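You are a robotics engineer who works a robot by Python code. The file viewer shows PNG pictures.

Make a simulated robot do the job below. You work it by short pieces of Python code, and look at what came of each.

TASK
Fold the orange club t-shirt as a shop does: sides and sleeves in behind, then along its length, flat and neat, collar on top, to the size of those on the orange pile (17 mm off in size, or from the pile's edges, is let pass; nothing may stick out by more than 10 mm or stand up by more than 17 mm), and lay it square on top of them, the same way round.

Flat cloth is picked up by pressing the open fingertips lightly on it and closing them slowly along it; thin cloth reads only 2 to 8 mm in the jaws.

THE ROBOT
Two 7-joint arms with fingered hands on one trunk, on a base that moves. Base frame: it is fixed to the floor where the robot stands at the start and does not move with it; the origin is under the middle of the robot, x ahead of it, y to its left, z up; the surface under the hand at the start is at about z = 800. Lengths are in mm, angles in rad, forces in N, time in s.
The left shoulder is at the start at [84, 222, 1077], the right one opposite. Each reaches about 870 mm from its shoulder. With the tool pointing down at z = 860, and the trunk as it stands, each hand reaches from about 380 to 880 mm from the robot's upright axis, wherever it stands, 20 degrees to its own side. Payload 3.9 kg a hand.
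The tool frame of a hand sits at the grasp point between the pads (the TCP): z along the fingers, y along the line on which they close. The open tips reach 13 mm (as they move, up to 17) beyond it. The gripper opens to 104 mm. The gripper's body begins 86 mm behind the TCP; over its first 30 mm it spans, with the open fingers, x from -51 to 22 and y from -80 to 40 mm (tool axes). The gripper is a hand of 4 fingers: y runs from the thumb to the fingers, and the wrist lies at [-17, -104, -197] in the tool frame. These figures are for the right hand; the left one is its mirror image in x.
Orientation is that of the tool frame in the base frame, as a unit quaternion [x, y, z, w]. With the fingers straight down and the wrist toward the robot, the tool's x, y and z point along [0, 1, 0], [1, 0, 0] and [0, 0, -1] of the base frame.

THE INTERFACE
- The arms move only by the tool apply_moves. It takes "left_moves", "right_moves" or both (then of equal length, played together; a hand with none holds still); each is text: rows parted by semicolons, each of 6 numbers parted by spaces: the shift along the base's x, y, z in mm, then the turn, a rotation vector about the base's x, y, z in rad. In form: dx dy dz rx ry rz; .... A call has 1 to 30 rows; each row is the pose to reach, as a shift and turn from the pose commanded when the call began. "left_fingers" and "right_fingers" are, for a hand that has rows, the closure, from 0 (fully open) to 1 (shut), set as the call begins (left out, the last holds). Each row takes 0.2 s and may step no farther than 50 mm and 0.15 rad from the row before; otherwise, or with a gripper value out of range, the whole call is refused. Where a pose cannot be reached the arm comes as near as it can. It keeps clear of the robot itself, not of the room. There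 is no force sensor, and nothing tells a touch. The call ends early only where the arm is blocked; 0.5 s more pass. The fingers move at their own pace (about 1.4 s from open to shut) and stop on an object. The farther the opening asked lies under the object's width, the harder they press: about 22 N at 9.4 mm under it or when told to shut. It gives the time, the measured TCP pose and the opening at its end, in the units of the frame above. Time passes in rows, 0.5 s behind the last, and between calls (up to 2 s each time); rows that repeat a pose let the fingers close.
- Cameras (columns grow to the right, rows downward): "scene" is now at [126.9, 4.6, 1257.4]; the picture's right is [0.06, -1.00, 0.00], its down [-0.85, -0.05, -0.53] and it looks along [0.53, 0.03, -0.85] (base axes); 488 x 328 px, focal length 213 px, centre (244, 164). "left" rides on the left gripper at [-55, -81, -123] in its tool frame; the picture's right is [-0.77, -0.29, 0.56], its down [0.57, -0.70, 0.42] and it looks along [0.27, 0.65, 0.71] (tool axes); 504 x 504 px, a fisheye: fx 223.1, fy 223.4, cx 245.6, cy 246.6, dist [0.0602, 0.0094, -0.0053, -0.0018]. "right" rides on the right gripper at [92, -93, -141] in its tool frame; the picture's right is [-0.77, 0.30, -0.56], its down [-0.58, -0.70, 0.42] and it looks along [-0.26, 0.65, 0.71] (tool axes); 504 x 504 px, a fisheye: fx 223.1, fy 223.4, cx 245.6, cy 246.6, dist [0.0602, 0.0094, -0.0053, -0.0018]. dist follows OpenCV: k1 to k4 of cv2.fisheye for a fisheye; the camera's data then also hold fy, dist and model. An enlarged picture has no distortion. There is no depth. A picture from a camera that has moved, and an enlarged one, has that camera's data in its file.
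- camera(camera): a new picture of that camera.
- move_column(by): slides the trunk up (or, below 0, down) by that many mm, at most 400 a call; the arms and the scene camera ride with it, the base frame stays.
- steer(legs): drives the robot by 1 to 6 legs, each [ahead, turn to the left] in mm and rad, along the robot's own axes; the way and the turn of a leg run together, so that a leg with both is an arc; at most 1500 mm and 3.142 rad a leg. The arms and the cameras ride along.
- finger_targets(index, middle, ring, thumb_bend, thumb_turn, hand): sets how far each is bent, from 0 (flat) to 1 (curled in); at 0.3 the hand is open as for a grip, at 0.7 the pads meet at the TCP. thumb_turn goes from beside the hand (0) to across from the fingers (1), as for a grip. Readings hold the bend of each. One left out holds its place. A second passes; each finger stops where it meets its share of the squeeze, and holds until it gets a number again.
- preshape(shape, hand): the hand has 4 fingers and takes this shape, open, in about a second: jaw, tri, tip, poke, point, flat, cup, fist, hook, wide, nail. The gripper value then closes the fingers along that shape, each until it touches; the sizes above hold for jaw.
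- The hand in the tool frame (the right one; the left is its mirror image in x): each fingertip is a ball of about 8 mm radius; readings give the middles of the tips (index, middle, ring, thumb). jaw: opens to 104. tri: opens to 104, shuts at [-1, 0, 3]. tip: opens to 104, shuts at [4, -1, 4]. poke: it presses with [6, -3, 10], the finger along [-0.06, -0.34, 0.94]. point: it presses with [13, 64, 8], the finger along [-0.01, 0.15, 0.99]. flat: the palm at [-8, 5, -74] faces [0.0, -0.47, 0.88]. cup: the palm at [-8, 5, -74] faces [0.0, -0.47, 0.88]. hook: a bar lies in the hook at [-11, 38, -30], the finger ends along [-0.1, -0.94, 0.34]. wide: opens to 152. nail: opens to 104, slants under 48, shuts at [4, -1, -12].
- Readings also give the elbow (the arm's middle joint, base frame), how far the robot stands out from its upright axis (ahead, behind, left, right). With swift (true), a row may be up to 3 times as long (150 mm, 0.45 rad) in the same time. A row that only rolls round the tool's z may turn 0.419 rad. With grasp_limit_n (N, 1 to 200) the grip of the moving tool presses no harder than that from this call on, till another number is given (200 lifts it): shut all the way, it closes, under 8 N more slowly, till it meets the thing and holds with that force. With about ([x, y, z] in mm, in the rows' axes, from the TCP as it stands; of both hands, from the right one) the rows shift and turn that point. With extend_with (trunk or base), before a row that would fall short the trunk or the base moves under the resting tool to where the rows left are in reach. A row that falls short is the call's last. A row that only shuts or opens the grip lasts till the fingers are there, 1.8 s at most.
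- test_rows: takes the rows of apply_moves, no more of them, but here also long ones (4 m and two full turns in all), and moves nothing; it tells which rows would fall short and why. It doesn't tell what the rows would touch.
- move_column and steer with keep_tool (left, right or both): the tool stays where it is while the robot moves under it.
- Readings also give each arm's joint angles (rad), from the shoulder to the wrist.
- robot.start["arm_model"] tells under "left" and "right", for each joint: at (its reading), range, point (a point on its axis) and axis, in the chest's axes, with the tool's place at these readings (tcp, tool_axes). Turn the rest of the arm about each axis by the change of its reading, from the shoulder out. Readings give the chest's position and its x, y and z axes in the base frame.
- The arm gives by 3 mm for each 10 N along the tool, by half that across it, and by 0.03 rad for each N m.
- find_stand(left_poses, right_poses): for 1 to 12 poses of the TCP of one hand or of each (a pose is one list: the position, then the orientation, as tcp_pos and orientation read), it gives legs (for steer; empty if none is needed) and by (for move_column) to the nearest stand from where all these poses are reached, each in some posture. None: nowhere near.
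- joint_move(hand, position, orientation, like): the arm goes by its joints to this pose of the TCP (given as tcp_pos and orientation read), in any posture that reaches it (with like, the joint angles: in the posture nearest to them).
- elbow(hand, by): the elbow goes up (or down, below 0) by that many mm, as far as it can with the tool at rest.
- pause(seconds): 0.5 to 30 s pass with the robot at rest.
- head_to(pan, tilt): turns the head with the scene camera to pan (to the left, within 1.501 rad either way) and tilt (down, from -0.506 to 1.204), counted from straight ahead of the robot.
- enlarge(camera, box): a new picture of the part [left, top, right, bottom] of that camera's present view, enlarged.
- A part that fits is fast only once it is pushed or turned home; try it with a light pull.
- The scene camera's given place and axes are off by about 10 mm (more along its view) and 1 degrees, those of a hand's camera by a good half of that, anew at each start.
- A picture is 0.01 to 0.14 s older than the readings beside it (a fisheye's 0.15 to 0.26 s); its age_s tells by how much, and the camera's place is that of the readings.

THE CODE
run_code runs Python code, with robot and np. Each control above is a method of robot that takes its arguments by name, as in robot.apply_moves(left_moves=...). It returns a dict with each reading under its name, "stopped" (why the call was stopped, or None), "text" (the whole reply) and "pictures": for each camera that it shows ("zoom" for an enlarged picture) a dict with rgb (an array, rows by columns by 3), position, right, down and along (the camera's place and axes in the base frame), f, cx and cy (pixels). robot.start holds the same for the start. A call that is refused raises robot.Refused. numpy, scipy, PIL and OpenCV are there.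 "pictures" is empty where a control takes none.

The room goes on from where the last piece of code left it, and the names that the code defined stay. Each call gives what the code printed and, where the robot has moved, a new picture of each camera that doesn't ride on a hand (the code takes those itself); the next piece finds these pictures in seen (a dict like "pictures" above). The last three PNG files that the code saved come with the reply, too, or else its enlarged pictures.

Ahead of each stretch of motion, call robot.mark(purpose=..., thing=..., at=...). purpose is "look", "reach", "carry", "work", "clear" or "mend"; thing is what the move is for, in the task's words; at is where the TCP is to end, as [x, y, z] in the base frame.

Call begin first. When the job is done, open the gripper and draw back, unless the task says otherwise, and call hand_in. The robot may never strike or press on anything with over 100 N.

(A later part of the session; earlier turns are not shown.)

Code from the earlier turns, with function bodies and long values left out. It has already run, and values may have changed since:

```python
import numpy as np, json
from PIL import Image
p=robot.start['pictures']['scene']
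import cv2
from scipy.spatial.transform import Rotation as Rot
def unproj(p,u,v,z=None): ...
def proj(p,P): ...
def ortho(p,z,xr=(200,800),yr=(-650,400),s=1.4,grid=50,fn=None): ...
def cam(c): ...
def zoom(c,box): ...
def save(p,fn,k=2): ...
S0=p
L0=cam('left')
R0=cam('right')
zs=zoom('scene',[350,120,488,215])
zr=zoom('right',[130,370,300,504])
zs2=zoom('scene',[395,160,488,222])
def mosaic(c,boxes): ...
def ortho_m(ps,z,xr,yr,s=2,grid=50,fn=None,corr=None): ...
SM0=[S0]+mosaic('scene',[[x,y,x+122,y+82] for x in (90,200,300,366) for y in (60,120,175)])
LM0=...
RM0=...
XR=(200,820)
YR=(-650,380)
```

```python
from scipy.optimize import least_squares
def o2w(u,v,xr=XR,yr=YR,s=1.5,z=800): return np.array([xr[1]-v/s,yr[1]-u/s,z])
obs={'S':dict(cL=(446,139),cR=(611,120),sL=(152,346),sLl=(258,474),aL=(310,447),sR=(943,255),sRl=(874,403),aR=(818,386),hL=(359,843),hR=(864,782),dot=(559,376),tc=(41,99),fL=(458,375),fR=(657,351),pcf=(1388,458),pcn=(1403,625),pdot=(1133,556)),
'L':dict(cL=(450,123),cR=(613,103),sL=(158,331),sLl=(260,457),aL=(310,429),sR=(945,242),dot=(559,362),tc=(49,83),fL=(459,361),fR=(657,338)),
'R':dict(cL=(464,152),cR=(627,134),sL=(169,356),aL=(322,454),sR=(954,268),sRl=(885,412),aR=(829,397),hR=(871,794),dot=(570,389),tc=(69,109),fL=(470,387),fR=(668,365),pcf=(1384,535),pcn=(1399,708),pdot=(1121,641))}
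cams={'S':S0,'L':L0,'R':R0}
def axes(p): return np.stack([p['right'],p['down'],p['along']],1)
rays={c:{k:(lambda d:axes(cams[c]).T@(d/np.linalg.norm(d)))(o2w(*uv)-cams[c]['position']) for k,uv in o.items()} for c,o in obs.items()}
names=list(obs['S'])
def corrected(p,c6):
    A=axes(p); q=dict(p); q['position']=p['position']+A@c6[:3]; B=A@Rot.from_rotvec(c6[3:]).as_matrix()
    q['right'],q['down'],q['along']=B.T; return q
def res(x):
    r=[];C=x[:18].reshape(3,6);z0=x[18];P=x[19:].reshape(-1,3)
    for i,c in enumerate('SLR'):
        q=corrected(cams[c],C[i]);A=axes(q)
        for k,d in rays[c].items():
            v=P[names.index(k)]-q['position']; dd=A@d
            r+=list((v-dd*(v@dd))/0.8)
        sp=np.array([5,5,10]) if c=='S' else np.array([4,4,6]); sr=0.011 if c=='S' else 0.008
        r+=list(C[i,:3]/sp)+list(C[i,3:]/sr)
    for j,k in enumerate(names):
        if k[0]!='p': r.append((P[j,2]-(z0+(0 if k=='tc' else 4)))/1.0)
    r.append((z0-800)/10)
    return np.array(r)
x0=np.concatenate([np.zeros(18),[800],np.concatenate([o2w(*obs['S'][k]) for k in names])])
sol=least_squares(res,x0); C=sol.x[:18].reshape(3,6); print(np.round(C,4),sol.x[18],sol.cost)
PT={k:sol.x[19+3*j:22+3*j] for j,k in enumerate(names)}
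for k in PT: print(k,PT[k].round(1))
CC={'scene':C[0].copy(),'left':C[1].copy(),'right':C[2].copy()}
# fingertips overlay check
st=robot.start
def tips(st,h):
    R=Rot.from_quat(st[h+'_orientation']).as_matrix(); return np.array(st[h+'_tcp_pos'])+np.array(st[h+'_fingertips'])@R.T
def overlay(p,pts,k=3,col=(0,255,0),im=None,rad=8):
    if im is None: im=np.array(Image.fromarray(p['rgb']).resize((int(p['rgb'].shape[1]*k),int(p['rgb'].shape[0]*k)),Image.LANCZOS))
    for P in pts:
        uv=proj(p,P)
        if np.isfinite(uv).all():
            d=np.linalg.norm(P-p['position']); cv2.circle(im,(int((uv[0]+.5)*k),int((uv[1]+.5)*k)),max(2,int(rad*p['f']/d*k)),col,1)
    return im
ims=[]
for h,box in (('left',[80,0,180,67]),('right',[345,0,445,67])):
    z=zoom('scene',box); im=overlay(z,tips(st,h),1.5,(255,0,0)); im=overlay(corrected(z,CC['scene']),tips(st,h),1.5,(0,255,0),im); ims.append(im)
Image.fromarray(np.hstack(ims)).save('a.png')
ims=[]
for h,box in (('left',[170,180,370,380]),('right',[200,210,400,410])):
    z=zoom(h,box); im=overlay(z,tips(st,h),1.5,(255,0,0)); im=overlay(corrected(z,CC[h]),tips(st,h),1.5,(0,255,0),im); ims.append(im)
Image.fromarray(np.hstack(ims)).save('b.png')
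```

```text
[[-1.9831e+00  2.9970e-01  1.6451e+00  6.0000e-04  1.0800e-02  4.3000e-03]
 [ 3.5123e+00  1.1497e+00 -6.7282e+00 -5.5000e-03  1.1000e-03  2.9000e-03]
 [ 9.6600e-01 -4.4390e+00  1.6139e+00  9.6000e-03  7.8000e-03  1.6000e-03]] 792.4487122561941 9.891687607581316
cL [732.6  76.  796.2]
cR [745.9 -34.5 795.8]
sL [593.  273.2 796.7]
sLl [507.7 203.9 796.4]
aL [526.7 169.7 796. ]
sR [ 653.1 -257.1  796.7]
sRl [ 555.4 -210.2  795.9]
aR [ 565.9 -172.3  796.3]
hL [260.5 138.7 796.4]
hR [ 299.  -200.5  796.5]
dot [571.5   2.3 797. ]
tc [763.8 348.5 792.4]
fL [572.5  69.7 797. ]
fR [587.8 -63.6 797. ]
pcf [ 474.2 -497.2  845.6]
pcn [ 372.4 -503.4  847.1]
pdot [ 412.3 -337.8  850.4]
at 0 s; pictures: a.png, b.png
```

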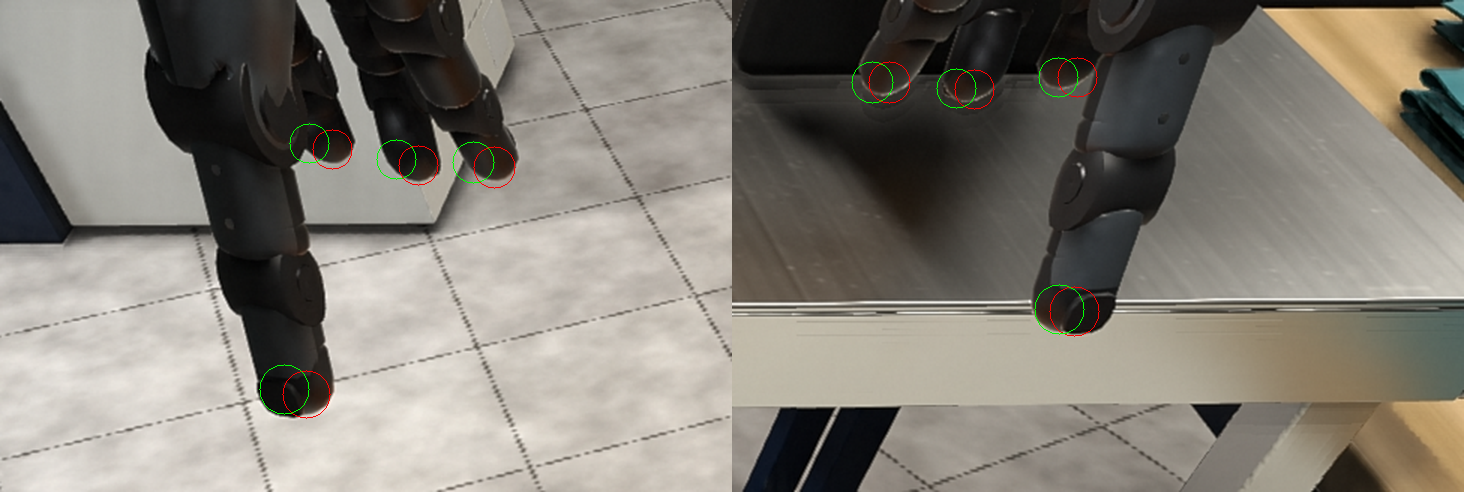

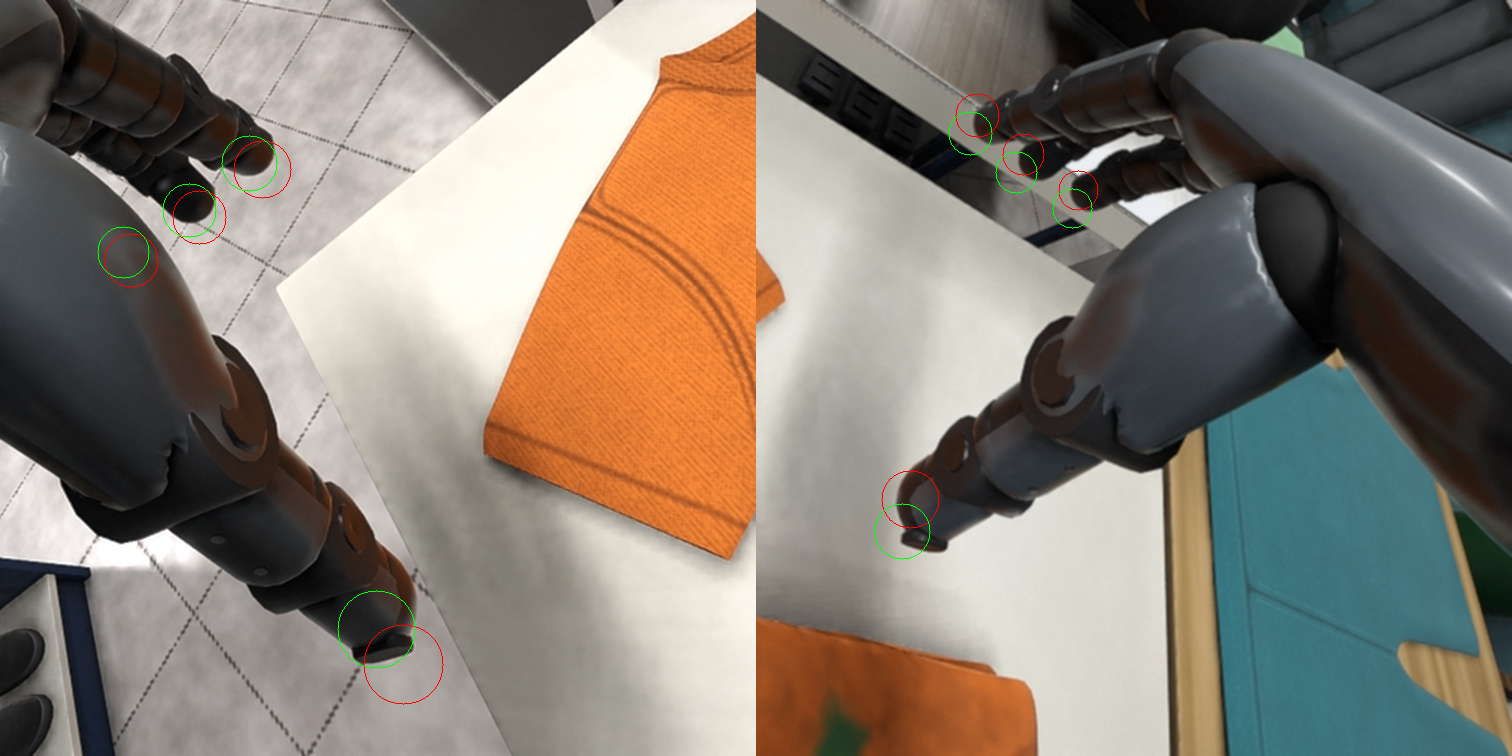

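```python
AM=robot.start['arm_model']
def fk(h,q,full=False):
    m=AM[h];R=np.eye(3);t=np.zeros(3);pts=[];axs=[]
    for i in range(7):
        p0=np.array(m['point'][i]);a=np.array(m['axis'][i]);a=a/np.linalg.norm(a)
        pts.append(R@p0+t);axs.append(R@a)
        Ri=cv2.Rodrigues(a*(q[i]-m['at'][i]))[0]
        t=R@(p0-Ri@p0)+t;R=R@Ri
    P=R@np.array(m['tcp'])+t;A=R@np.array(m['tool_axes']).T
    return (P,A,np.array(pts),np.array(axs)) if full else (P,A)
for h in ('left','right'):
    P,A,pts,axs=fk(h,AM[h]['at'],True); print(h,np.linalg.norm(pts[3]-pts[1]),np.linalg.norm(pts[5]-pts[3]),A.T@(pts[5]-P),A.T@axs[6])
RD=np.array([[0,1,0],[1,0,0],[0,0,-1.]])
def Rz(a): return Rot.from_rotvec([0,0,a]).as_matrix()
def ori(yaw,pitch=0,roll=0):
    # degrees; pitch>0: fingers swing forward (toward tool +y); roll about tool y
    return Rz(np.radians(yaw))@Rot.from_rotvec([0,-np.radians(pitch),0]).as_matrix()@Rot.from_rotvec([np.radians(roll),0,0]).as_matrix()@RD
def ik(h,P,A,base=(0,0,0),cz=1072.3,q0=None,n=4):
    Rb=Rz(np.radians(base[2]));Pc=Rb.T@(np.array(P,float)-[base[0],base[1],cz]);Ac=Rb.T@A
    rg=np.array(AM[h]['range']);best=None;rs=np.random.RandomState(0);mid=rg.mean(1);hw=(rg[:,1]-rg[:,0])/2
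    for k in range(n):
        s=np.clip(np.array(AM[h]['at'] if q0 is None else q0)+(rs.randn(7)*0.5 if k else 0),rg[:,0]+.03,rg[:,1]-.03)
        def f(q):
            p,a=fk(h,q);return np.concatenate([p-Pc,200*cv2.Rodrigues(a@Ac.T)[0].ravel(),1.5*((q-mid)/hw)**5])
        r=least_squares(f,s,bounds=(rg[:,0]+.01,rg[:,1]-.01),max_nfev=60)
        if best is None or r.cost<best.cost: best=r
    q=best.x;e=np.linalg.norm(best.fun[:6]);mg=np.min(np.minimum(q-rg[:,0],rg[:,1]-q))
    pts=fk(h,q,True)[2]
    return q,e,mg,pts
def show(h,P,yaw,base,cz,pitch=0,roll=0):
    q,e,mg,pts=ik(h,P,ori(yaw,pitch,roll),base,cz,n=2)
    print(h,P,'yaw',yaw,'pitch',pitch,'base',base,cz,'err %.1f mg %.2f'%(e,mg),q.round(2),'elb',pts[3].round(),'wr',pts[5].round())
for base in [(0,0,0),(-40,0,-30),(-60,0,-40)]:
  for cz in (1172,1272):
    for y in (-83,-60,-45):
        show('right',(318,-175,808),y,base,cz)
    for y in (-110,-83):
        show('left',(645,-228,808),y,base,cz)
```

```text
left 290.7438219464001 351.201608766247 [  16.84954 -104.45688 -196.56378] [ 7.85563908e-05 -6.01854798e-01 -7.98640787e-01]
right 290.758232901495 352.66177847904066 [ -16.79983 -104.40622 -196.48988] [2.23399703e-05 6.01824060e-01 7.98656338e-01]
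right (318, -175, 808) yaw -83 pitch 0 base (0, 0, 0) 1172 err 27.9 mg 0.01 [ 0.7   1.06 -1.44  2.5   0.74 -2.    2.99] elb [ 234. -443. -107.] wr [ 299. -103. -165.]
right (318, -175, 808) yaw -60 pitch 0 base (0, 0, 0) 1172 err 15.6 mg 0.01 [ 0.86  1.01 -1.71  2.5   0.52 -2.    2.83] elb [ 263. -426.  -97.] wr [ 263.  -86. -180.]
right (318, -175, 808) yaw -45 pitch 0 base (0, 0, 0) 1172 err 0.0 mg 0.16 [-0.54  0.21 -0.77  2.35 -0.82 -1.64  1.25] elb [ -69. -252. -256.] wr [ 232. -113. -168.]
left (645, -228, 808) yaw -110 pitch 0 base (0, 0, 0) 1172 err 56.8 mg 0.20 [ 1.36 -0.2  -0.91  0.36  1.59 -1.02 -1.32] elb [330.  74. -62.] wr [ 622. -100. -158.]
left (645, -228, 808) yaw -83 pitch 0 base (0, 0, 0) 1172 err 26.1 mg 0.19 [ 1.37 -0.21 -1.06  0.36  1.59 -0.82 -0.84] elb [327.  71. -66.] wr [ 615. -107. -166.]
right (318, -175, 808) yaw -83 pitch 0 base (0, 0, 0) 1272 err 3.9 mg 0.01 [ 0.51  0.84 -1.5   2.19  0.46 -2.    2.99] elb [ 209. -407. -180.] wr [ 289.  -78. -267.]
right (318, -175, 808) yaw -60 pitch 0 base (0, 0, 0) 1272 err 0.2 mg 0.20 [-0.22  0.54 -0.97  2.1  -0.47 -1.81  1.98] elb [  19. -349. -258.] wr [ 251.  -93. -268.]
right (318, -175, 808) yaw -45 pitch 0 base (0, 0, 0) 1272 err 0.1 mg 0.32 [-0.14  0.74 -1.09  2.18 -0.41 -1.68  1.94] elb [  42. -399. -230.] wr [ 232. -113. -268.]
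left (645, -228, 808) yaw -110 pitch 0 base (0, 0, 0) 1272 err 81.4 mg 0.17 [ 1.21 -0.23 -1.02  0.36  1.59 -0.83 -1.39] elb [ 316.   80. -103.] wr [ 592.  -89. -245.]
left (645, -228, 808) yaw -83 pitch 0 base (0, 0, 0) 1272 err 52.9 mg 0.17 [ 1.2  -0.23 -1.18  0.36  1.59 -0.61 -0.89] elb [ 312.   78. -109.] wr [ 582.  -94. -257.]
right (318, -175, 808) yaw -83 pitch 0 base (-40, 0, -30) 1172 err 0.0 mg 0.02 [ 1.49  0.35 -1.81  2.02  1.15 -1.75  2.98] elb [ 379. -212.  -16.] wr [ 321.  101. -168.]
right (318, -175, 808) yaw -60 pitch 0 base (-40, 0, -30) 1172 err 0.0 mg 0.30 [ 1.41  0.45 -1.85  2.14  0.8  -1.71  2.65] elb [ 375. -250.  -32.] wr [ 299.   65. -168.]
right (318, -175, 808) yaw -45 pitch 0 base (-40, 0, -30) 1172 err 0.0 mg 0.32 [ 1.29  0.55 -1.83  2.19  0.55 -1.65  2.36] elb [ 364. -286.  -55.] wr [ 292.   38. -168.]
left (645, -228, 808) yaw -110 pitch 0 base (-40, 0, -30) 1172 err 0.0 mg 0.39 [ 1.18  0.35 -0.71  0.43  1.59 -1.25 -1.34] elb [366. 242. -73.] wr [ 706.  251. -167.]
left (645, -228, 808) yaw -83 pitch 0 base (-40, 0, -30) 1172 err 0.0 mg 0.92 [ 0.84  0.52 -0.62  1.1   1.19 -1.05 -0.55] elb [ 315.  316. -144.] wr [ 658.  239. -167.]
right (318, -175, 808) yaw -83 pitch 0 base (-40, 0, -30) 1272 err 0.0 mg 0.16 [ 1.    0.27 -1.74  1.74  0.68 -1.85  2.77] elb [ 328. -231. -154.] wr [ 321.  101. -268.]
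right (318, -175, 808) yaw -60 pitch 0 base (-40, 0, -30) 1272 err 0.0 mg 0.22 [ 0.59  0.34 -1.51  1.78  0.04 -1.79  2.11] elb [ 245. -277. -231.] wr [ 299.   65. -268.]
right (318, -175, 808) yaw -45 pitch 0 base (-40, 0, -30) 1272 err 0.0 mg 0.38 [ 0.51  0.42 -1.47  1.84 -0.09 -1.63  1.84] elb [ 224. -301. -238.] wr [ 292.   38. -268.]
left (645, -228, 808) yaw -110 pitch 0 base (-40, 0, -30) 1272 err 24.1 mg 0.33 [ 1.07  0.28 -0.73  0.36  1.59 -1.05 -1.46] elb [ 352.  231. -111.] wr [ 672.  245. -259.]
left (645, -228, 808) yaw -83 pitch 0 base (-40, 0, -30) 1272 err 0.0 mg 0.66 [ 0.91  0.38 -0.76  0.69  1.37 -0.84 -0.82] elb [ 329.  270. -144.] wr [ 658.  239. -267.]
right (318, -175, 808) yaw -83 pitch 0 base (-60, 0, -40) 1172 err 0.0 mg 0.17 [ 1.59  0.12 -1.82  1.8   1.18 -1.67  2.84] elb [ 370. -140.   -6.] wr [ 314.  168. -168.]
right (318, -175, 808) yaw -60 pitch 0 base (-60, 0, -40) 1172 err 0.0 mg 0.39 [ 1.48  0.24 -1.83  1.94  0.84 -1.62  2.51] elb [ 375. -185.  -28.] wr [ 298.  129. -168.]
right (318, -175, 808) yaw -45 pitch 0 base (-60, 0, -40) 1172 err 0.0 mg 0.45 [ 1.36  0.34 -1.81  2.01  0.61 -1.56  2.25] elb [ 373. -221.  -53.] wr [ 297.  101. -168.]
left (645, -228, 808) yaw -110 pitch 0 base (-60, 0, -40) 1172 err 0.0 mg 0.74 [ 0.93  0.67 -0.6   0.81  1.58 -1.26 -1.2 ] elb [ 321.  350. -105.] wr [ 667.  382. -167.]
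left (645, -228, 808) yaw -83 pitch 0 base (-60, 0, -40) 1172 err 0.0 mg 0.81 [ 0.63  0.56 -0.23  1.2   1.01 -1.19 -0.61] elb [ 270.  348. -178.] wr [ 622.  362. -167.]
right (318, -175, 808) yaw -83 pitch 0 base (-60, 0, -40) 1272 err 0.0 mg 0.24 [ 1.08  0.04 -1.77  1.52  0.7  -1.77  2.64] elb [ 325. -162. -148.] wr [ 314.  168. -268.]
right (318, -175, 808) yaw -60 pitch 0 base (-60, 0, -40) 1272 err 0.0 mg 0.33 [ 0.86  0.17 -1.68  1.62  0.27 -1.68  2.18] elb [ 298. -212. -192.] wr [ 298.  129. -268.]
right (318, -175, 808) yaw -45 pitch 0 base (-60, 0, -40) 1272 err 0.0 mg 0.46 [ 0.59  0.22 -1.5   1.65 -0.05 -1.55  1.74] elb [ 243. -241. -238.] wr [ 297.  101. -268.]
left (645, -228, 808) yaw -110 pitch 0 base (-60, 0, -40) 1272 err 13.1 mg 0.33 [ 0.99  0.47 -0.61  0.36  1.59 -1.12 -1.51] elb [ 341.  290. -113.] wr [ 649.  376. -262.]
left (645, -228, 808) yaw -83 pitch 0 base (-60, 0, -40) 1272 err 0.0 mg 0.84 [ 0.67  0.47 -0.3   0.88  1.07 -0.98 -0.82] elb [ 283.  321. -182.] wr [ 622.  362. -267.]
at 0 s; pictures: none, as the robot has not moved
```

```python
def quat(A): return list(Rot.from_matrix(A).as_quat())
def pose(P,*a): return [float(v) for v in list(P)+quat(ori(*a))]
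r=robot.find_stand(left_poses=[pose((645,-228,808),-83),pose((645,-228,880),-83)],right_poses=[pose((322,-175,808),-45),pose((322,-175,880),-45)])
print(r['text'] if r else r)
r=robot.find_stand(left_poses=[pose((750,130,1320),3,35),pose((340,110,950),3),pose((495,120,812),3),pose((690,135,808),3)],right_poses=[pose((770,-170,1230),45,30),pose((350,-180,870),45),pose((415,-175,812),45),pose((600,-170,808),45)])
print(r['text'] if r else r)
def tri(lst):
    A=np.zeros((3,3));b=np.zeros(3)
    for p,(u,v) in lst:
        d=unproj(p,u,v);M=np.eye(3)-np.outer(d,d);A+=M;b+=M@p['position']
    P=np.linalg.solve(A,b)
    return P,[np.linalg.norm(np.cross(P-p['position'],unproj(p,*uv))) for p,uv in lst]
Sc,Lc,Rc=corrected(S0,CC['scene']),corrected(L0,CC['left']),corrected(R0,CC['right'])
print('steel corner',tri([(Sc,(679/3,131/3)),(Lc,(638/2,302/2)),(Rc,(222/2,271/2))]))
print('cyl base front',tri([(Sc,(828/3,86/3)),(Rc,(395/2,331/2))]))
for n,uv in dict(nl=(301,735),fl=(461,224),fr=(1303,214),nr=(1463,703)).items(): print(n,unproj(Sc,uv[0]/3,uv[1]/3,793).round())
for base,cz in [((-20,6,-33),1222)]:
    show('right',(322,-175,808),-50,base,cz);show('left',(645,-228,808),-85,base,cz)
for base,cz in [((-20,6,3),1222),((-20,6,3),1272)]:
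    show('left',(750,130,1320),3,base,cz,35);show('left',(340,110,950),3,base,cz);show('left',(690,135,808),3,base,cz)
    show('right',(770,-170,1230),40,base,cz,30);show('right',(350,-180,870),40,base,cz);show('right',(600,-170,808),40,base,cz)
```

```text
legs: [[0.0, -1.571], [75.0, 0.0], [0.0, 1.047]]
by: 0.0
legs: [[150.0, 0.0]]
by: 300.0
steel corner (array([794.33745332,  93.27624572, 890.47772757]), [np.float64(1.0279667299490403), np.float64(1.0523277340699282), np.float64(0.8594660582738661)])
cyl base front (array([892.68365077, -70.66493882, 887.20124485]), [np.float64(6.968327141264376), np.float64(6.968327141264415)])
nl [203. 304. 793.]
fl [763. 348. 793.]
fr [ 840. -639.  793.]
nr [ 267. -512.  793.]
right (322, -175, 808) yaw -50 pitch 0 base (-20, 6, -33) 1222 err 0.0 mg 0.32 [ 1.09  0.47 -1.82  2.06  0.4  -1.69  2.33] elb [ 341. -281. -118.] wr [ 281.   49. -218.]
left (645, -228, 808) yaw -85 pitch 0 base (-20, 6, -33) 1222 err 0.0 mg 0.92 [ 0.73  0.52 -0.59  1.13  1.15 -0.99 -0.59] elb [ 292.  325. -169.] wr [ 634.  259. -217.]
left (750, 130, 1320) yaw 3 pitch 35 base (-20, 6, 3) 1222 err 0.0 mg 0.77 [ 1.35  0.62 -0.7   1.43  0.38 -1.24  0.89] elb [369. 298.  -1.] wr [577. 100. 199.]
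left (340, 110, 950) yaw 3 pitch 0 base (-20, 6, 3) 1222 err 0.0 mg 0.06 [-0.39 -0.13 -0.83  2.46 -0.66 -1.61  0.3 ] elb [ -16.  161. -272.] wr [261. 102. -75.]
left (690, 135, 808) yaw 3 pitch 0 base (-20, 6, 3) 1222 err 0.0 mg 0.73 [ 0.78  0.33 -0.83  1.08  0.31 -0.98  0.87] elb [ 301.  266. -182.] wr [ 611.  109. -217.]
right (770, -170, 1230) yaw 40 pitch 30 base (-20, 6, 3) 1222 err 0.0 mg 1.10 [ 1.15  0.95 -0.53  1.29  1.51 -0.91 -0.24] elb [ 318. -397.  -11.] wr [ 639. -344.  126.]
right (350, -180, 870) yaw 40 pitch 0 base (-20, 6, 3) 1222 err 0.0 mg 0.03 [ 1.08  1.78 -2.04  2.48 -0.12 -0.38  1.35] elb [ 129. -504.   59.] wr [ 286. -281. -156.]
right (600, -170, 808) yaw 40 pitch 0 base (-20, 6, 3) 1222 err 0.0 mg 0.85 [ 0.65  1.02 -1.02  1.66  1.04 -0.65  0.14] elb [ 236. -437. -115.] wr [ 537. -284. -217.]
left (750, 130, 1320) yaw 3 pitch 35 base (-20, 6, 3) 1272 err 0.0 mg 0.82 [ 1.28  0.67 -0.79  1.5   0.35 -1.19  1.  ] elb [361. 318. -18.] wr [577. 100. 149.]
left (340, 110, 950) yaw 3 pitch 0 base (-20, 6, 3) 1272 err 0.0 mg 0.12 [-0.44  0.02 -0.8   2.4  -0.58 -1.46  0.43] elb [ -35.  202. -272.] wr [ 261.  102. -125.]
left (690, 135, 808) yaw 3 pitch 0 base (-20, 6, 3) 1272 err 0.0 mg 0.68 [ 0.79  0.28 -0.91  0.9   0.31 -0.83  0.91] elb [ 302.  248. -185.] wr [ 611.  109. -267.]
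right (770, -170, 1230) yaw 40 pitch 30 base (-20, 6, 3) 1272 err 0.0 mg 1.17 [ 1.07  0.97 -0.58  1.34  1.54 -0.8  -0.25] elb [ 308. -407.  -27.] wr [ 639. -344.   76.]
right (350, -180, 870) yaw 40 pitch 0 base (-20, 6, 3) 1272 err 0.0 mg 0.18 [ 0.79  1.64 -1.83  2.33 -0.29 -0.38  1.48] elb [ 147. -505.   19.] wr [ 286. -281. -206.]
right (600, -170, 808) yaw 40 pitch 0 base (-20, 6, 3) 1272 err 0.0 mg 0.98 [ 0.63  0.93 -1.07  1.53  1.02 -0.56  0.1 ] elb [ 240. -422. -136.] wr [ 537. -284. -267.]
at 0 s; pictures: scene
```

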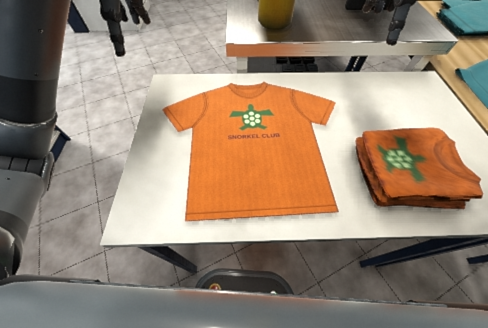

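```python
from scipy.spatial.transform import Slerp
ST=dict(robot.start); CMD={}
def upd(r,reset=True):
    global ST
    ST={**ST,**{k:v for k,v in r.items() if k not in('pictures','text')}}
    if reset:
        for h in('left','right'): CMD[h]=(np.array(ST[h+'_tcp_pos'],float),Rot.from_quat(ST[h+'_orientation']).as_matrix())
    return r
def ypr(A):
    e=Rot.from_matrix(A@RD.T).as_euler('ZYX',degrees=True); return np.array([e[0],-e[1],e[2]])
def rep(hs=('left','right')):
    print('t',ST['time'],'stopped',ST['stopped'],'base',ST['robot x, y, heading'],'chest',ST['chest position'])
    for h in hs:
        A=Rot.from_quat(ST[h+'_orientation']).as_matrix()
        print(h,ST[h+'_tcp_pos'],'ypr',ypr(A).round(1),'d',(np.array(ST[h+'_tcp_pos'])-CMD[h][0]).round(1),'w',ST[h+'_grip_width'],'q',ST[h+'_joint angles'],'elb',ST[h+'_elbow'])
        print('   tips',ST[h+'_fingertips'],'z',tips(ST,h)[:,2].round(1))
def rows_of(h,poses):
    P0,A0=CMD[h]
    return '; '.join(' '.join('%.4f'%v for v in list(np.array(P)-P0)+list(Rot.from_matrix(A@A0.T).as_rotvec())) for P,A in poses)
def go(left=None,right=None,lf=None,rf=None,test=False,**kw):
    a=dict(kw)
    if left is not None: a['left_moves']=rows_of('left',left)
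    if right is not None: a['right_moves']=rows_of('right',right)
    if test:
        r=robot.test_rows(**a); print(r['text']); return r
    if lf is not None: a['left_fingers']=lf
    if rf is not None: a['right_fingers']=rf
    r=robot.apply_moves(**a); upd(r,False)
    if r['stopped']:
        print('STOPPED',r['stopped']); upd(r)
    else:
        if left is not None: CMD['left']=(np.array(left[-1][0],float),left[-1][1])
        if right is not None: CMD['right']=(np.array(right[-1][0],float),right[-1][1])
    return r
from scipy.interpolate import PchipInterpolator
def path(h,wps,n,ease=True,ts=None,start=None):
    # smooth path from the commanded pose through waypoints [(P,A)], n rows
    W=[start or CMD[h]]+[(np.array(P,float),A) for P,A in wps]
    Ps=np.array([w[0] for w in W]);Rs=Rot.from_matrix([w[1] for w in W])
    if ts is None:
        d=np.maximum(np.linalg.norm(np.diff(Ps,axis=0),axis=1)/50,(Rs[1:]*Rs[:-1].inv()).magnitude()/0.15)+1e-6
        ts=np.concatenate([[0],np.cumsum(d)]);ts/=ts[-1]
    s=np.arange(1,n+1)/n
    if ease:
        k=np.arange(n)+.5; v=np.minimum(1,np.minimum(k,n-k)/max(1.0,min(2.5,n/4))); s=np.cumsum(v)/v.sum()
    s=np.clip(s,0,1)
    Pp=PchipInterpolator(ts,Ps)(s);Rr=Slerp(ts,Rs)(s).as_matrix()
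    out=list(zip(Pp,Rr))
    return out
def steps(h,poses):
    W=[CMD[h]]+list(poses)
    return max(np.linalg.norm(W[i+1][0]-W[i][0]) for i in range(len(poses))), max(Rot.from_matrix(W[i+1][1]@W[i][1].T).magnitude() for i in range(len(poses)))
robot.mark(purpose='reach',thing='orange club t-shirt (right sleeve and hem corner)',at=[645,-228,808])
r=upd(robot.move_column(by=170)); 
r=upd(robot.steer(legs=[[-55,-0.576]])); print(r['text']); rep()
```

```text
time: 5.0
left_tcp_pos: [550.9, -71.3, 1202.8]
left_orientation: [0.877, 0.481, 0.003, 0.002]
left_grip_width: 103.8
left_shape: jaw
left_bend: [0.3, 0.3, 0.3, 0.3, 0.98]
left_fingertips: [[-11.7, 59.2, 3.9], [11.6, 60.3, 4.5], [35.0, 59.3, 0.4], [0.3, -60.1, 1.7]]
left_joint angles: [0.731, 0.74, -0.07, 2.128, 0.761, -2.007, 0.627]
left_elbow: [394.0, 191.0, 1114.0]
right_tcp_pos: [306.1, -484.4, 1228.7]
right_orientation: [0.879, 0.477, -0.001, 0.0]
right_grip_width: 103.5
right_shape: jaw
right_bend: [0.3, 0.3, 0.3, 0.3, 0.98]
right_fingertips: [[13.0, 59.8, 3.5], [-10.3, 59.4, 4.4], [-35.0, 59.6, 0.9], [-0.1, -60.6, 0.8]]
right_joint angles: [1.119, 1.374, -0.628, 2.101, 1.295, -1.531, 0.958]
right_elbow: [-105.0, -507.0, 1281.9]
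trunk travel left (down, up): [-694.0, 246.0]
robot x, y, heading: [-53.8, 15.6, -0.57]
stands out: [650.0, 240.0, 470.0, 540.0]
chest position: [-52.5, 14.7, 1241.3]
chest axes: [[0.8423, -0.5391, 0.0003], [0.5391, 0.8423, 0.0004], [-0.0004, -0.0002, 1.0]]
head pan, tilt: [0.059, 1.014]
t 5.0 stopped None base [-53.8, 15.6, -0.57] chest [-52.5, 14.7, 1241.3]
left [550.9, -71.3, 1202.8] ypr [-32.5   0.4   0.2] d [0. 0. 0.] w 103.8 q [0.731, 0.74, -0.07, 2.128, 0.761, -2.007, 0.627] elb [394.0, 191.0, 1114.0]
   tips [[-11.7, 59.2, 3.9], [11.6, 60.3, 4.5], [35.0, 59.3, 0.4], [0.3, -60.1, 1.7]] z [1199.2 1198.7 1202.9 1200.7]
right [306.1, -484.4, 1228.7] ypr [-33.   -0.1  -0.1] d [0. 0. 0.] w 103.5 q [1.119, 1.374, -0.628, 2.101, 1.295, -1.531, 0.958] elb [-105.0, -507.0, 1281.9]
   tips [[13.0, 59.8, 3.5], [-10.3, 59.4, 4.4], [-35.0, 59.6, 0.9], [-0.1, -60.6, 0.8]] z [1225.1 1224.3 1227.8 1228. ]
at 5 s; pictures: scene
```

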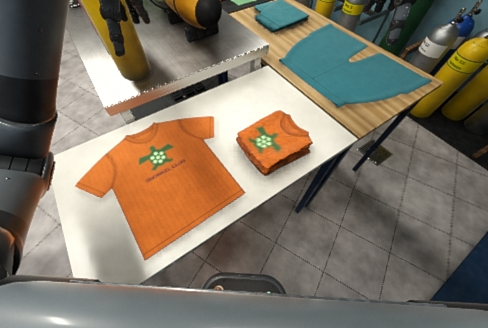

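```python
def zoom_at(c,P,half=None,mm=60,ref=None):
    ref=ref or cam(c); q=corrected(ref,CC[c]); uv=proj(q,np.array(P,float)); d=np.linalg.norm(np.array(P)-q['position'])
    H,W=ref['rgb'].shape[:2]
    if half is None: half=max(H/12,mm*q['f']/d)
    hw=half*W/H
    u=np.clip(uv[0],hw,W-hw);v=np.clip(uv[1],half,H-half)
    return zoom(c,[float(u-hw),float(v-half),float(u+hw),float(v+half)])
def patch(p,P,r=30,s=3):
    g=np.arange(-r*s,r*s+1)/s; X,Y=np.meshgrid(P[0]-g,P[1]-g,indexing='ij')
    uv=np.nan_to_num(proj(p,np.stack([X,Y,np.full_like(X,P[2])],-1)),nan=-10).astype(np.float32)
    H,W=p['rgb'].shape[:2]
    ok=((uv[...,0]>0)&(uv[...,0]<W-1)&(uv[...,1]>0)&(uv[...,1]<H-1)).mean()
    return cv2.remap(np.ascontiguousarray(p['rgb']),uv[...,0],uv[...,1],cv2.INTER_CUBIC),ok
FE=['cL','cR','sL','sLl','aL','sR','sRl','aR','hL','hR','dot','fL','fR','tc']
TP={}
for k in FE:
    P=PT[k]
    for p in SM0[::-1]:
        im,ok=patch(corrected(p,CC['scene']),unproj(corrected(p,CC['scene']),*proj(p,o2w(*obs['S'][k])),P[2]),r=18)
        if ok==1: TP[k]=im;break
def gray(im): return cv2.GaussianBlur(im[...,1].astype(np.float32),(0,0),1.5)
def match(ps,c,k,thr=0.8):
    for p in ps[::-1]:
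        q=corrected(p,CC[c]); im,ok=patch(q,PT[k],r=34)
        if ok<1: continue
        m=cv2.matchTemplate(gray(im),gray(TP[k]),cv2.TM_CCOEFF_NORMED);_,mx,_,(j,i)=cv2.minMaxLoc(m)
        if mx<thr: continue
        P=PT[k]-np.array([(i-48)/3,(j-48)/3,0]); d=P-q['position']
        return axes(q).T@d/np.linalg.norm(d),mx,P-PT[k]
VIEWS=[]
def add_view(c,ps=None,verbose=True):
    if ps is None:
        ref=cam(c);ps=[]
        for k in FE:
            q=corrected(ref,CC[c]);uv=proj(q,PT[k]);H,W=ref['rgb'].shape[:2]
            if np.isfinite(uv).all() and 5<uv[0]<W-5 and 5<uv[1]<H-5 and (c=='scene' or np.hypot(uv[0]-246,uv[1]-246)<262): 
                try: ps.append(zoom_at(c,PT[k],ref=ref))
                except robot.Refused as e: pass
        ps=[ref]+ps
    o={}
    for k in FE:
        m=match(ps,c,k)
        if m:
            o[k]=m[0]
            if verbose: print(c,k,round(m[1],2),m[2][:2].round(1),end=' | ')
    print()
    VIEWS.append(dict(c=c,p={k:v for k,v in ps[0].items() if k!='rgb'},o=o)); return ps
add_view('scene',SM0);add_view('left',LM0);add_view('right',[zr]+RM0[1:])
SM1=add_view('scene');LM1=add_view('left');RM1=add_view('right')
save(LM1[0],'l.png');save(RM1[0],'r.png')
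```

```text
scene cL 1.0 [-0.7  0.3] | scene cR 1.0 [-0.7  0. ] | scene sL 1.0 [0.3 0.3] | scene sLl 1.0 [0. 0.] | scene aL 1.0 [-0.7 -0.7] | scene sR 1.0 [0. 0.] | scene sRl 1.0 [-1.   0.3] | scene aR 0.95 [6.7 2. ] | scene hL 1.0 [0. 0.] | scene hR 1.0 [0. 0.] | scene dot 1.0 [ 0.7 -0.3] | scene fL 0.98 [0.7 0. ] | scene fR 0.98 [1. 0.] | scene tc 1.0 [0.3 0.3] | 
left cL 0.99 [0.7 1. ] | left cR 0.99 [0.7 0. ] | left sL 0.99 [0.  0.3] | left sLl 0.97 [2.7 1.7] | left aL 0.95 [2.3 0. ] | left dot 0.99 [ 0.3 -0.3] | left fL 0.91 [ 0.  -0.3] | left fR 0.88 [0.3 0. ] | left tc 0.92 [-0.7  0. ] | 
right cL 0.99 [0.3 0.3] | right cR 1.0 [ 0.  -0.7] | right sR 0.99 [0.7 0.7] | right sRl 0.98 [ 1.3 -1. ] | right aR 0.95 [ 2.7 -0.3] | right dot 1.0 [-0.3  0. ] | right fL 0.95 [-0.3  0. ] | 
scene cL 1.0 [-2.7  1.7] | scene cR 1.0 [-3.   1.7] | scene sL 0.93 [ 0.  -0.3] | scene sLl 0.99 [-1.   0.3] | scene aL 0.99 [-1.7  0. ] | scene sR 1.0 [-2.   3.3] | scene sRl 0.99 [-2.7  3.7] | scene aR 0.97 [-1.3  3. ] | scene hL 0.87 [1.3 0.3] | scene hR 1.0 [0.7 3.3] | scene dot 0.99 [-1.   1.7] | scene fL 0.93 [-1.  1.] | 
left cR 0.99 [1. 1.] | left sL 0.92 [ 3.7 -4.7] | left sLl 0.97 [ 3.3 -2. ] | left aL 0.97 [ 2.7 -2.7] | left sR 1.0 [3.  2.7] | left sRl 0.98 [3.7 2.7] | left aR 0.94 [4.7 2.3] | left hR 0.98 [7.  2.7] | left dot 0.99 [1.7 0.7] | left fL 0.92 [ 1.3 -0.3] | 
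right cR 0.99 [-0.7 -2. ] | right sR 0.97 [-0.3 -1.7] | right sRl 0.95 [ 1. -2.] | right aR 0.93 [ 2.  -2.3] | right hR 0.98 [ 3.7 -1.3] |
at 5 s; pictures: l.png, r.png
```

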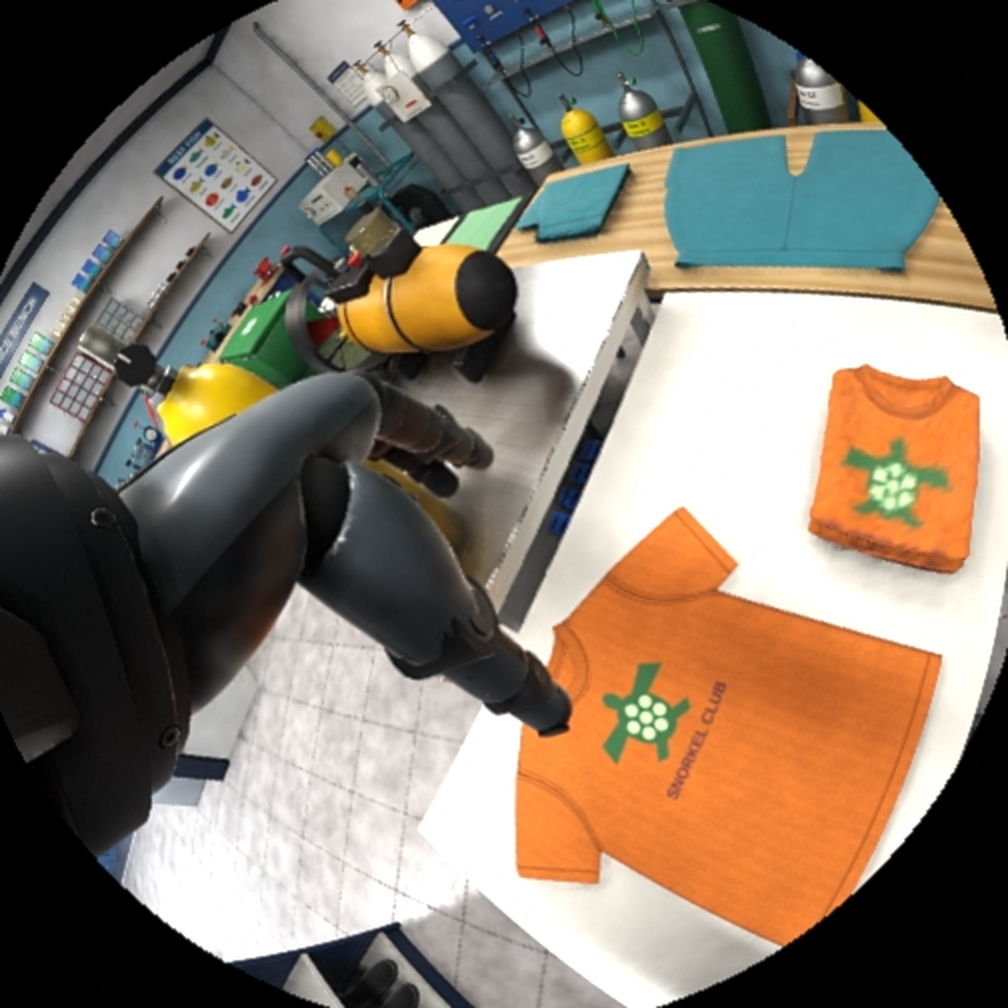

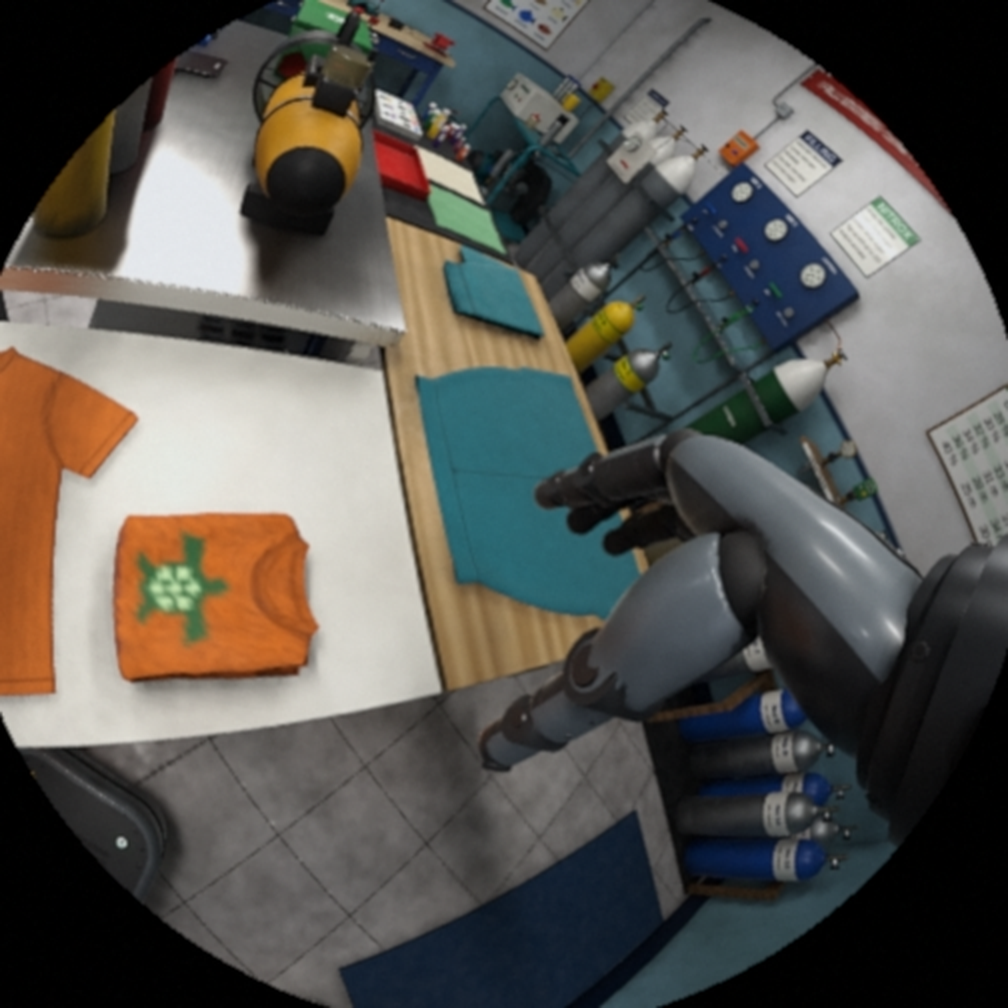

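```python
def ba(verbose=True):
    nV=len(VIEWS);cn=['scene','left','right'];F=[k for k in FE if k!='aR']
    def res(x):
        r=[];C=x[:18].reshape(3,6);z0=x[18];P=x[19:19+3*len(F)].reshape(-1,3);V=x[19+3*len(F):].reshape(-1,6)
        for vi,v in enumerate(VIEWS):
            q=corrected(v['p'],C[cn.index(v['c'])]+V[vi]);A=axes(q)
            for k,d in v['o'].items():
                if k not in F: continue
                w=P[F.index(k)]-q['position'];dd=A@d;r+=list((w-dd*(w@dd))/0.7)
            sp,sr=(1.0,0.0015) if v['c']=='scene' else (1.8,0.003)
            r+=list(V[vi,:3]/sp)+list(V[vi,3:]/sr)
        for i,c in enumerate(cn):
            sp=np.array([5,5,10]) if c=='scene' else np.array([4,4,6]); sr=0.011 if c=='scene' else 0.008
            r+=list(C[i,:3]/sp)+list(C[i,3:]/sr)
        for j,k in enumerate(F): r.append((P[j,2]-(z0+(0 if k=='tc' else 4)))/1.0)
        r.append((z0-800)/15)
        return np.array(r)
    x0=np.concatenate([np.concatenate([CC[c] for c in cn]),[793],np.concatenate([PT[k] for k in F]),np.zeros(6*nV)])
    s=least_squares(res,x0,loss='soft_l1',x_scale='jac');x=s.x
    for i,c in enumerate(cn): CC[c]=x[6*i:6*i+6].copy()
    for j,k in enumerate(F): PT[k]=x[19+3*j:22+3*j].copy()
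    cov=np.linalg.inv(s.jac.T@s.jac)
    print('cost',s.cost,'z0',x[18],'+-',cov[18,18]**.5)
    for c in cn: print(c,CC[c][:3].round(1),CC[c][3:].round(4))
    if verbose:
        print({k:PT[k].round(1).tolist() for k in F})
        print(x[19+3*len(F):].reshape(-1,6)[:,:3].round(1))
    return x[18]
np.set_printoptions(suppress=True,linewidth=200)
ZT=ba()
PL1=zoom_at('left',(410,-380,840),mm=150);PR1=zoom_at('right',(410,-380,840),mm=170);PS1=zoom_at('scene',(410,-380,830),mm=130)
xr=(280,540);yr=(-530,-230)
ims=[]
for p,c in((PL1,'left'),(PR1,'right'),(PS1,'scene')):
    ortho_m([corrected(p,CC[c])],846,xr,yr,2.5,grid=20,fn='t.png');ims.append(np.array(Image.open('t.png')))
Image.fromarray(np.hstack(ims[:2])).save('a.png');Image.fromarray(ims[2]).save('b.png');save(PL1,'c.png',2)
import os;os.remove('t.png')
```

```text
cost 22.334320113628507 z0 799.3705428349793 +- 5.978274402948566
scene [-0.8 -1.3  4.5] [-0.0003  0.0093  0.0024]
left [  7.7  -0.4 -12. ] [-0.0111  0.0014  0.0058]
right [-2.8 -3.  -2.1] [ 0.0078  0.005  -0.0002]
{'cL': [722.2, 75.3, 803.2], 'cR': [734.9, -33.5, 803.2], 'sL': [586.6, 268.0, 803.2], 'sLl': [502.8, 200.6, 802.7], 'aL': [520.7, 165.9, 802.8], 'sR': [645.5, -251.8, 803.1], 'sRl': [549.8, -206.2, 801.8], 'hL': [260.3, 135.2, 803.4], 'hR': [298.8, -196.8, 803.2], 'dot': [563.8, 2.2, 805.4], 'fL': [564.5, 68.1, 805.5], 'fR': [580.6, -62.3, 804.5], 'tc': [752.1, 341.9, 799.6]}
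[[ 0.   0.2  0.4]
 [ 0.6  0.4 -0.1]
 [ 0.  -0.1  0.1]
 [-0.  -0.2 -0.3]
 [ 0.1 -0.4 -0.3]
 [-0.5 -0.4 -0.3]]
at 5 s; pictures: a.png, b.png, c.png
```

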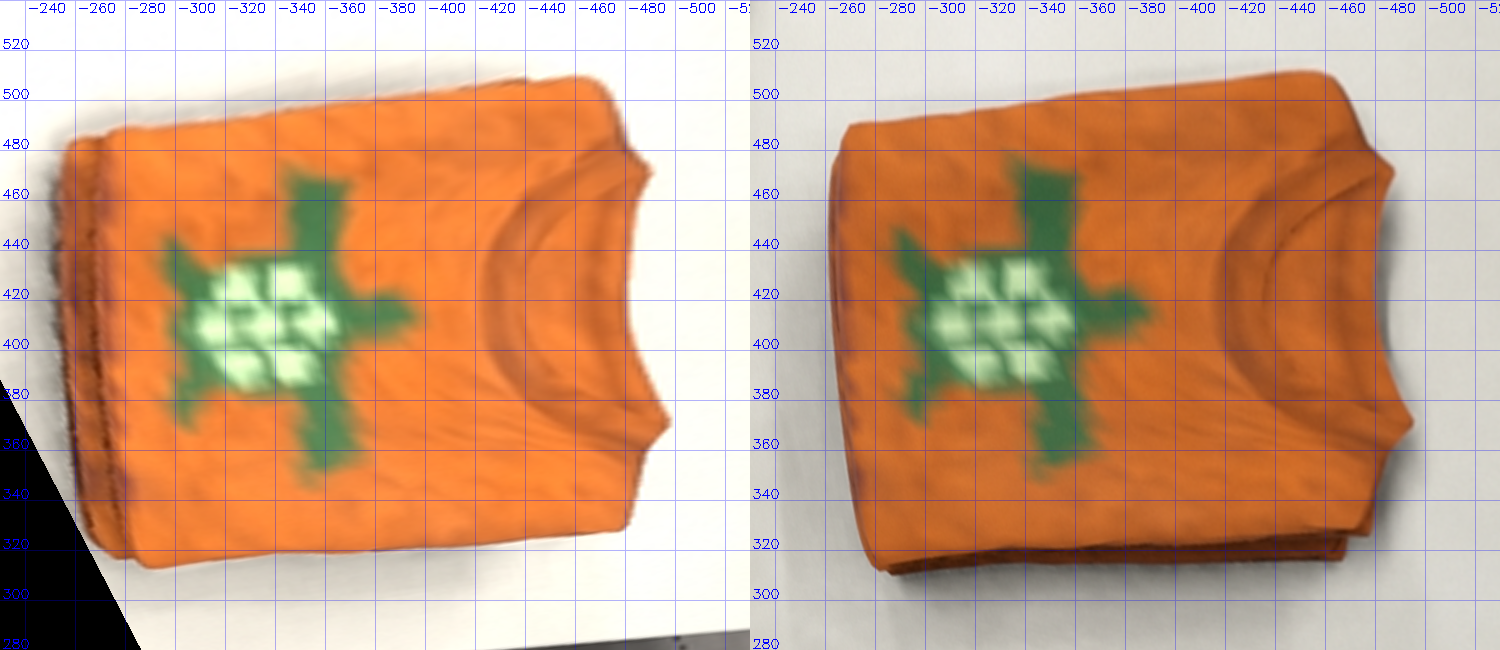

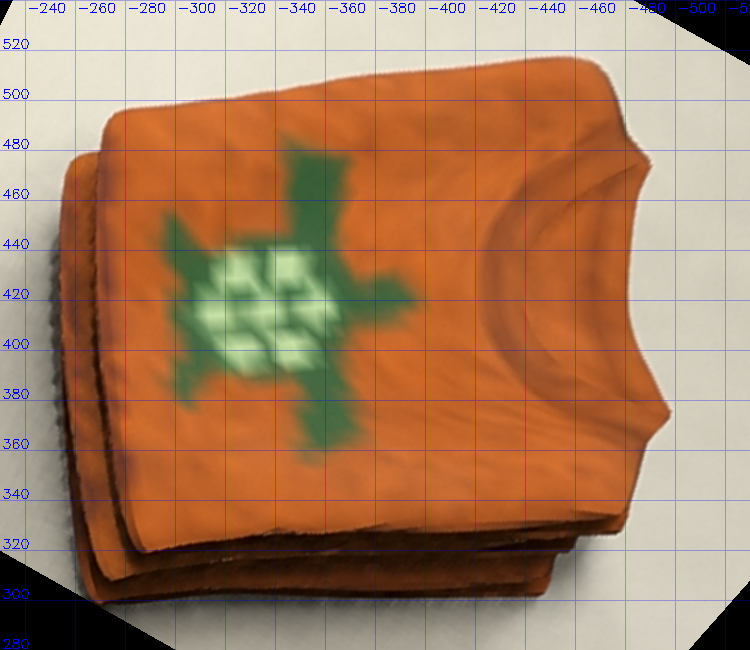

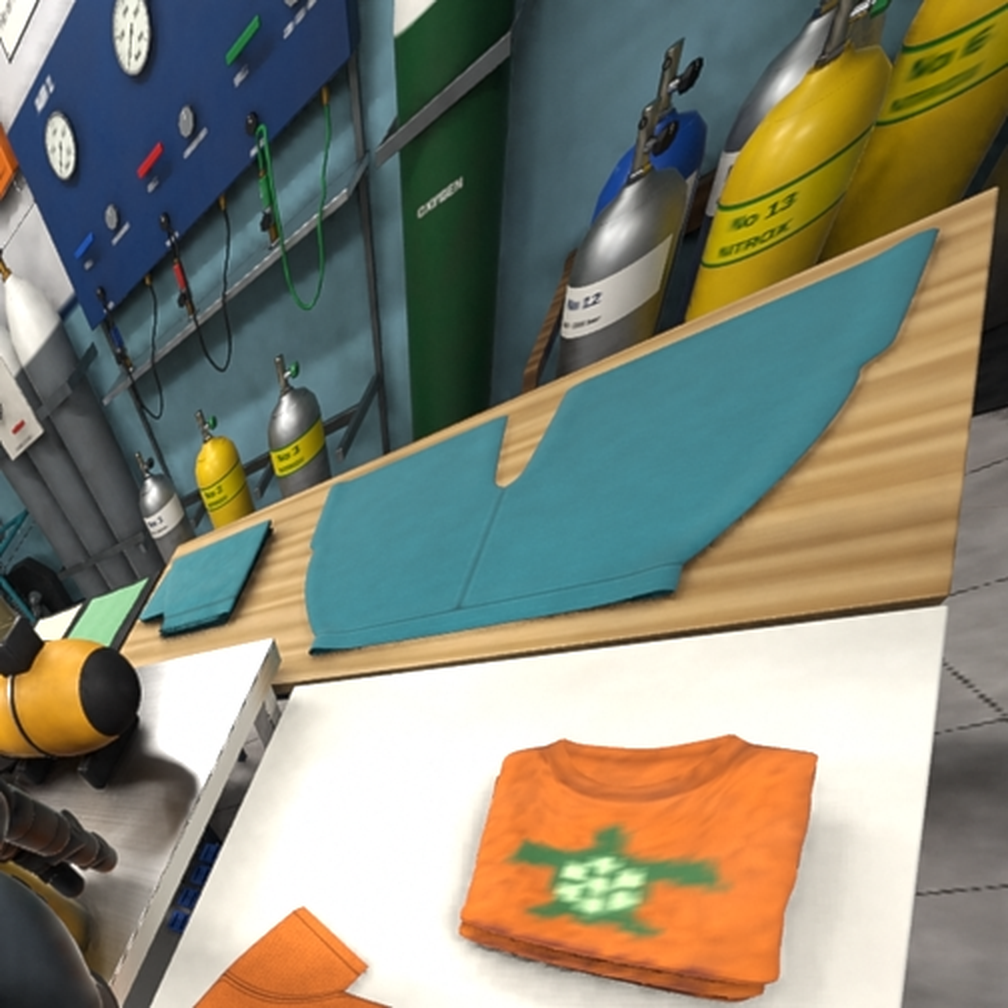

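```python
G2=np.array([636,-208,0.]);G1=np.array([322,-163,0.])
YL,YR_=-85,-58
def Z(P,z): return np.array([P[0],P[1],z],float)
pl=path('left',[(Z(G2,865),ori(YL))],13)
pr=path('right',[((318,-235,990),ori(-50)),(Z(G1,865),ori(YR_))],13)
print(steps('left',pl),steps('right',pr))
t=go(pl,pr,test=True)
```

```text
(np.float64(35.303412025984166), 0.08642274633050269) (np.float64(47.566527680756025), 0.04470236372424682)
every row is in reach
left fingertips at the last pose, as now bent (base frame): [[630.0, -268.0, 862.0], [653.0, -267.0, 861.0], [677.0, -264.0, 865.0], [631.0, -148.0, 864.0]]
right fingertips at the last pose, as now bent (base frame): [[364.0, -206.0, 862.0], [345.0, -220.0, 861.0], [325.0, -232.0, 865.0], [291.0, -112.0, 864.0]]
at 5 s; pictures: scene
```

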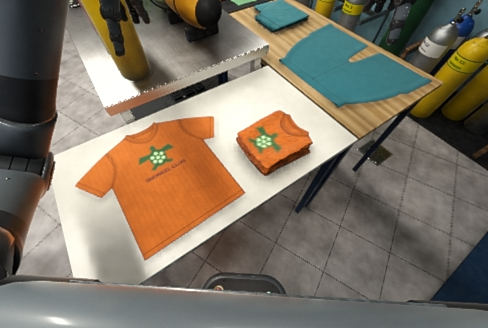

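```python
r=go(pl,pr,lf=0.6,rf=0.6);rep()
LM2=add_view('left');RM2=add_view('right')
ZT=ba()
save(LM2[0],'l.png');save(RM2[0],'r.png')
```

```text
t 8.1 stopped None base [-53.8, 15.6, -0.57] chest [-52.1, 14.9, 1241.1]
left [636.0, -207.6, 864.7] ypr [-85.1  -0.2  -0.1] d [ 0.   0.4 -0.3] w 41.2 q [0.768, 0.518, -0.494, 1.107, 1.141, -1.1, -0.634] elb [375.9, 124.9, 1082.9]
   tips [[-8.6, 28.3, 4.3], [11.9, 28.4, 3.9], [32.5, 29.0, 0.0], [-0.3, -30.6, 3.4]] z [860.3 860.7 864.5 861.4]
right [322.4, -162.5, 865.2] ypr [-58.   -0.3  -0. ] d [0.4 0.5 0.2] w 41.2 q [0.97, 0.394, -1.585, 1.986, 0.415, -1.868, 2.239] elb [78.8, -385.8, 1092.2]
   tips [[8.6, 28.8, 3.9], [-11.3, 29.0, 3.5], [-32.2, 28.7, 1.1], [-0.7, -29.5, 2.9]] z [861.2 861.6 864.  862.4]
left sR 0.93 [0. 6.] | left sRl 0.97 [0.3 5.3] | left aR 0.94 [-3.7  9.3] | 
right cR 1.0 [ 6.7 -5. ] | right sR 0.9 [ 5.7 -8.3] | right sRl 0.98 [ 1.3 -8. ] | right aR 0.97 [ 2.7 -7.7] | 
cost 27.325503375614808 z0 799.9981475587695 +- 5.325753687421646
scene [-1.3 -2.   5.5] [-0.0008  0.0084  0.0017]
left [  6.8  -1.3 -11. ] [-0.0128  0.002   0.006 ]
right [-6.3 -2.5 -2.9] [ 0.009   0.0064 -0.0012]
{'cL': [721.5, 76.2, 803.9], 'cR': [734.3, -32.3, 803.8], 'sL': [586.3, 268.5, 803.8], 'sLl': [502.7, 201.1, 803.4], 'aL': [520.5, 166.5, 803.4], 'sR': [645.4, -249.9, 803.8], 'sRl': [549.7, -204.8, 802.4], 'hL': [260.8, 135.6, 804.0], 'hR': [299.5, -195.6, 803.9], 'dot': [563.6, 3.2, 806.1], 'fL': [564.3, 68.9, 806.0], 'fR': [580.4, -61.2, 805.2], 'tc': [751.2, 342.2, 800.2]}
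[[ 0.1  0.1  0.3]
 [ 0.8  0.9 -0.7]
 [ 1.  -0.8  0.4]
 [-0.2 -0.2 -0.2]
 [ 0.4  0.4 -0.1]
 [-0.1 -0.7 -0.3]
 [-0.4 -2.6  0.2]
 [-2.6  1.  -0.3]]
at 8 s; pictures: scene, l.png, r.png
```

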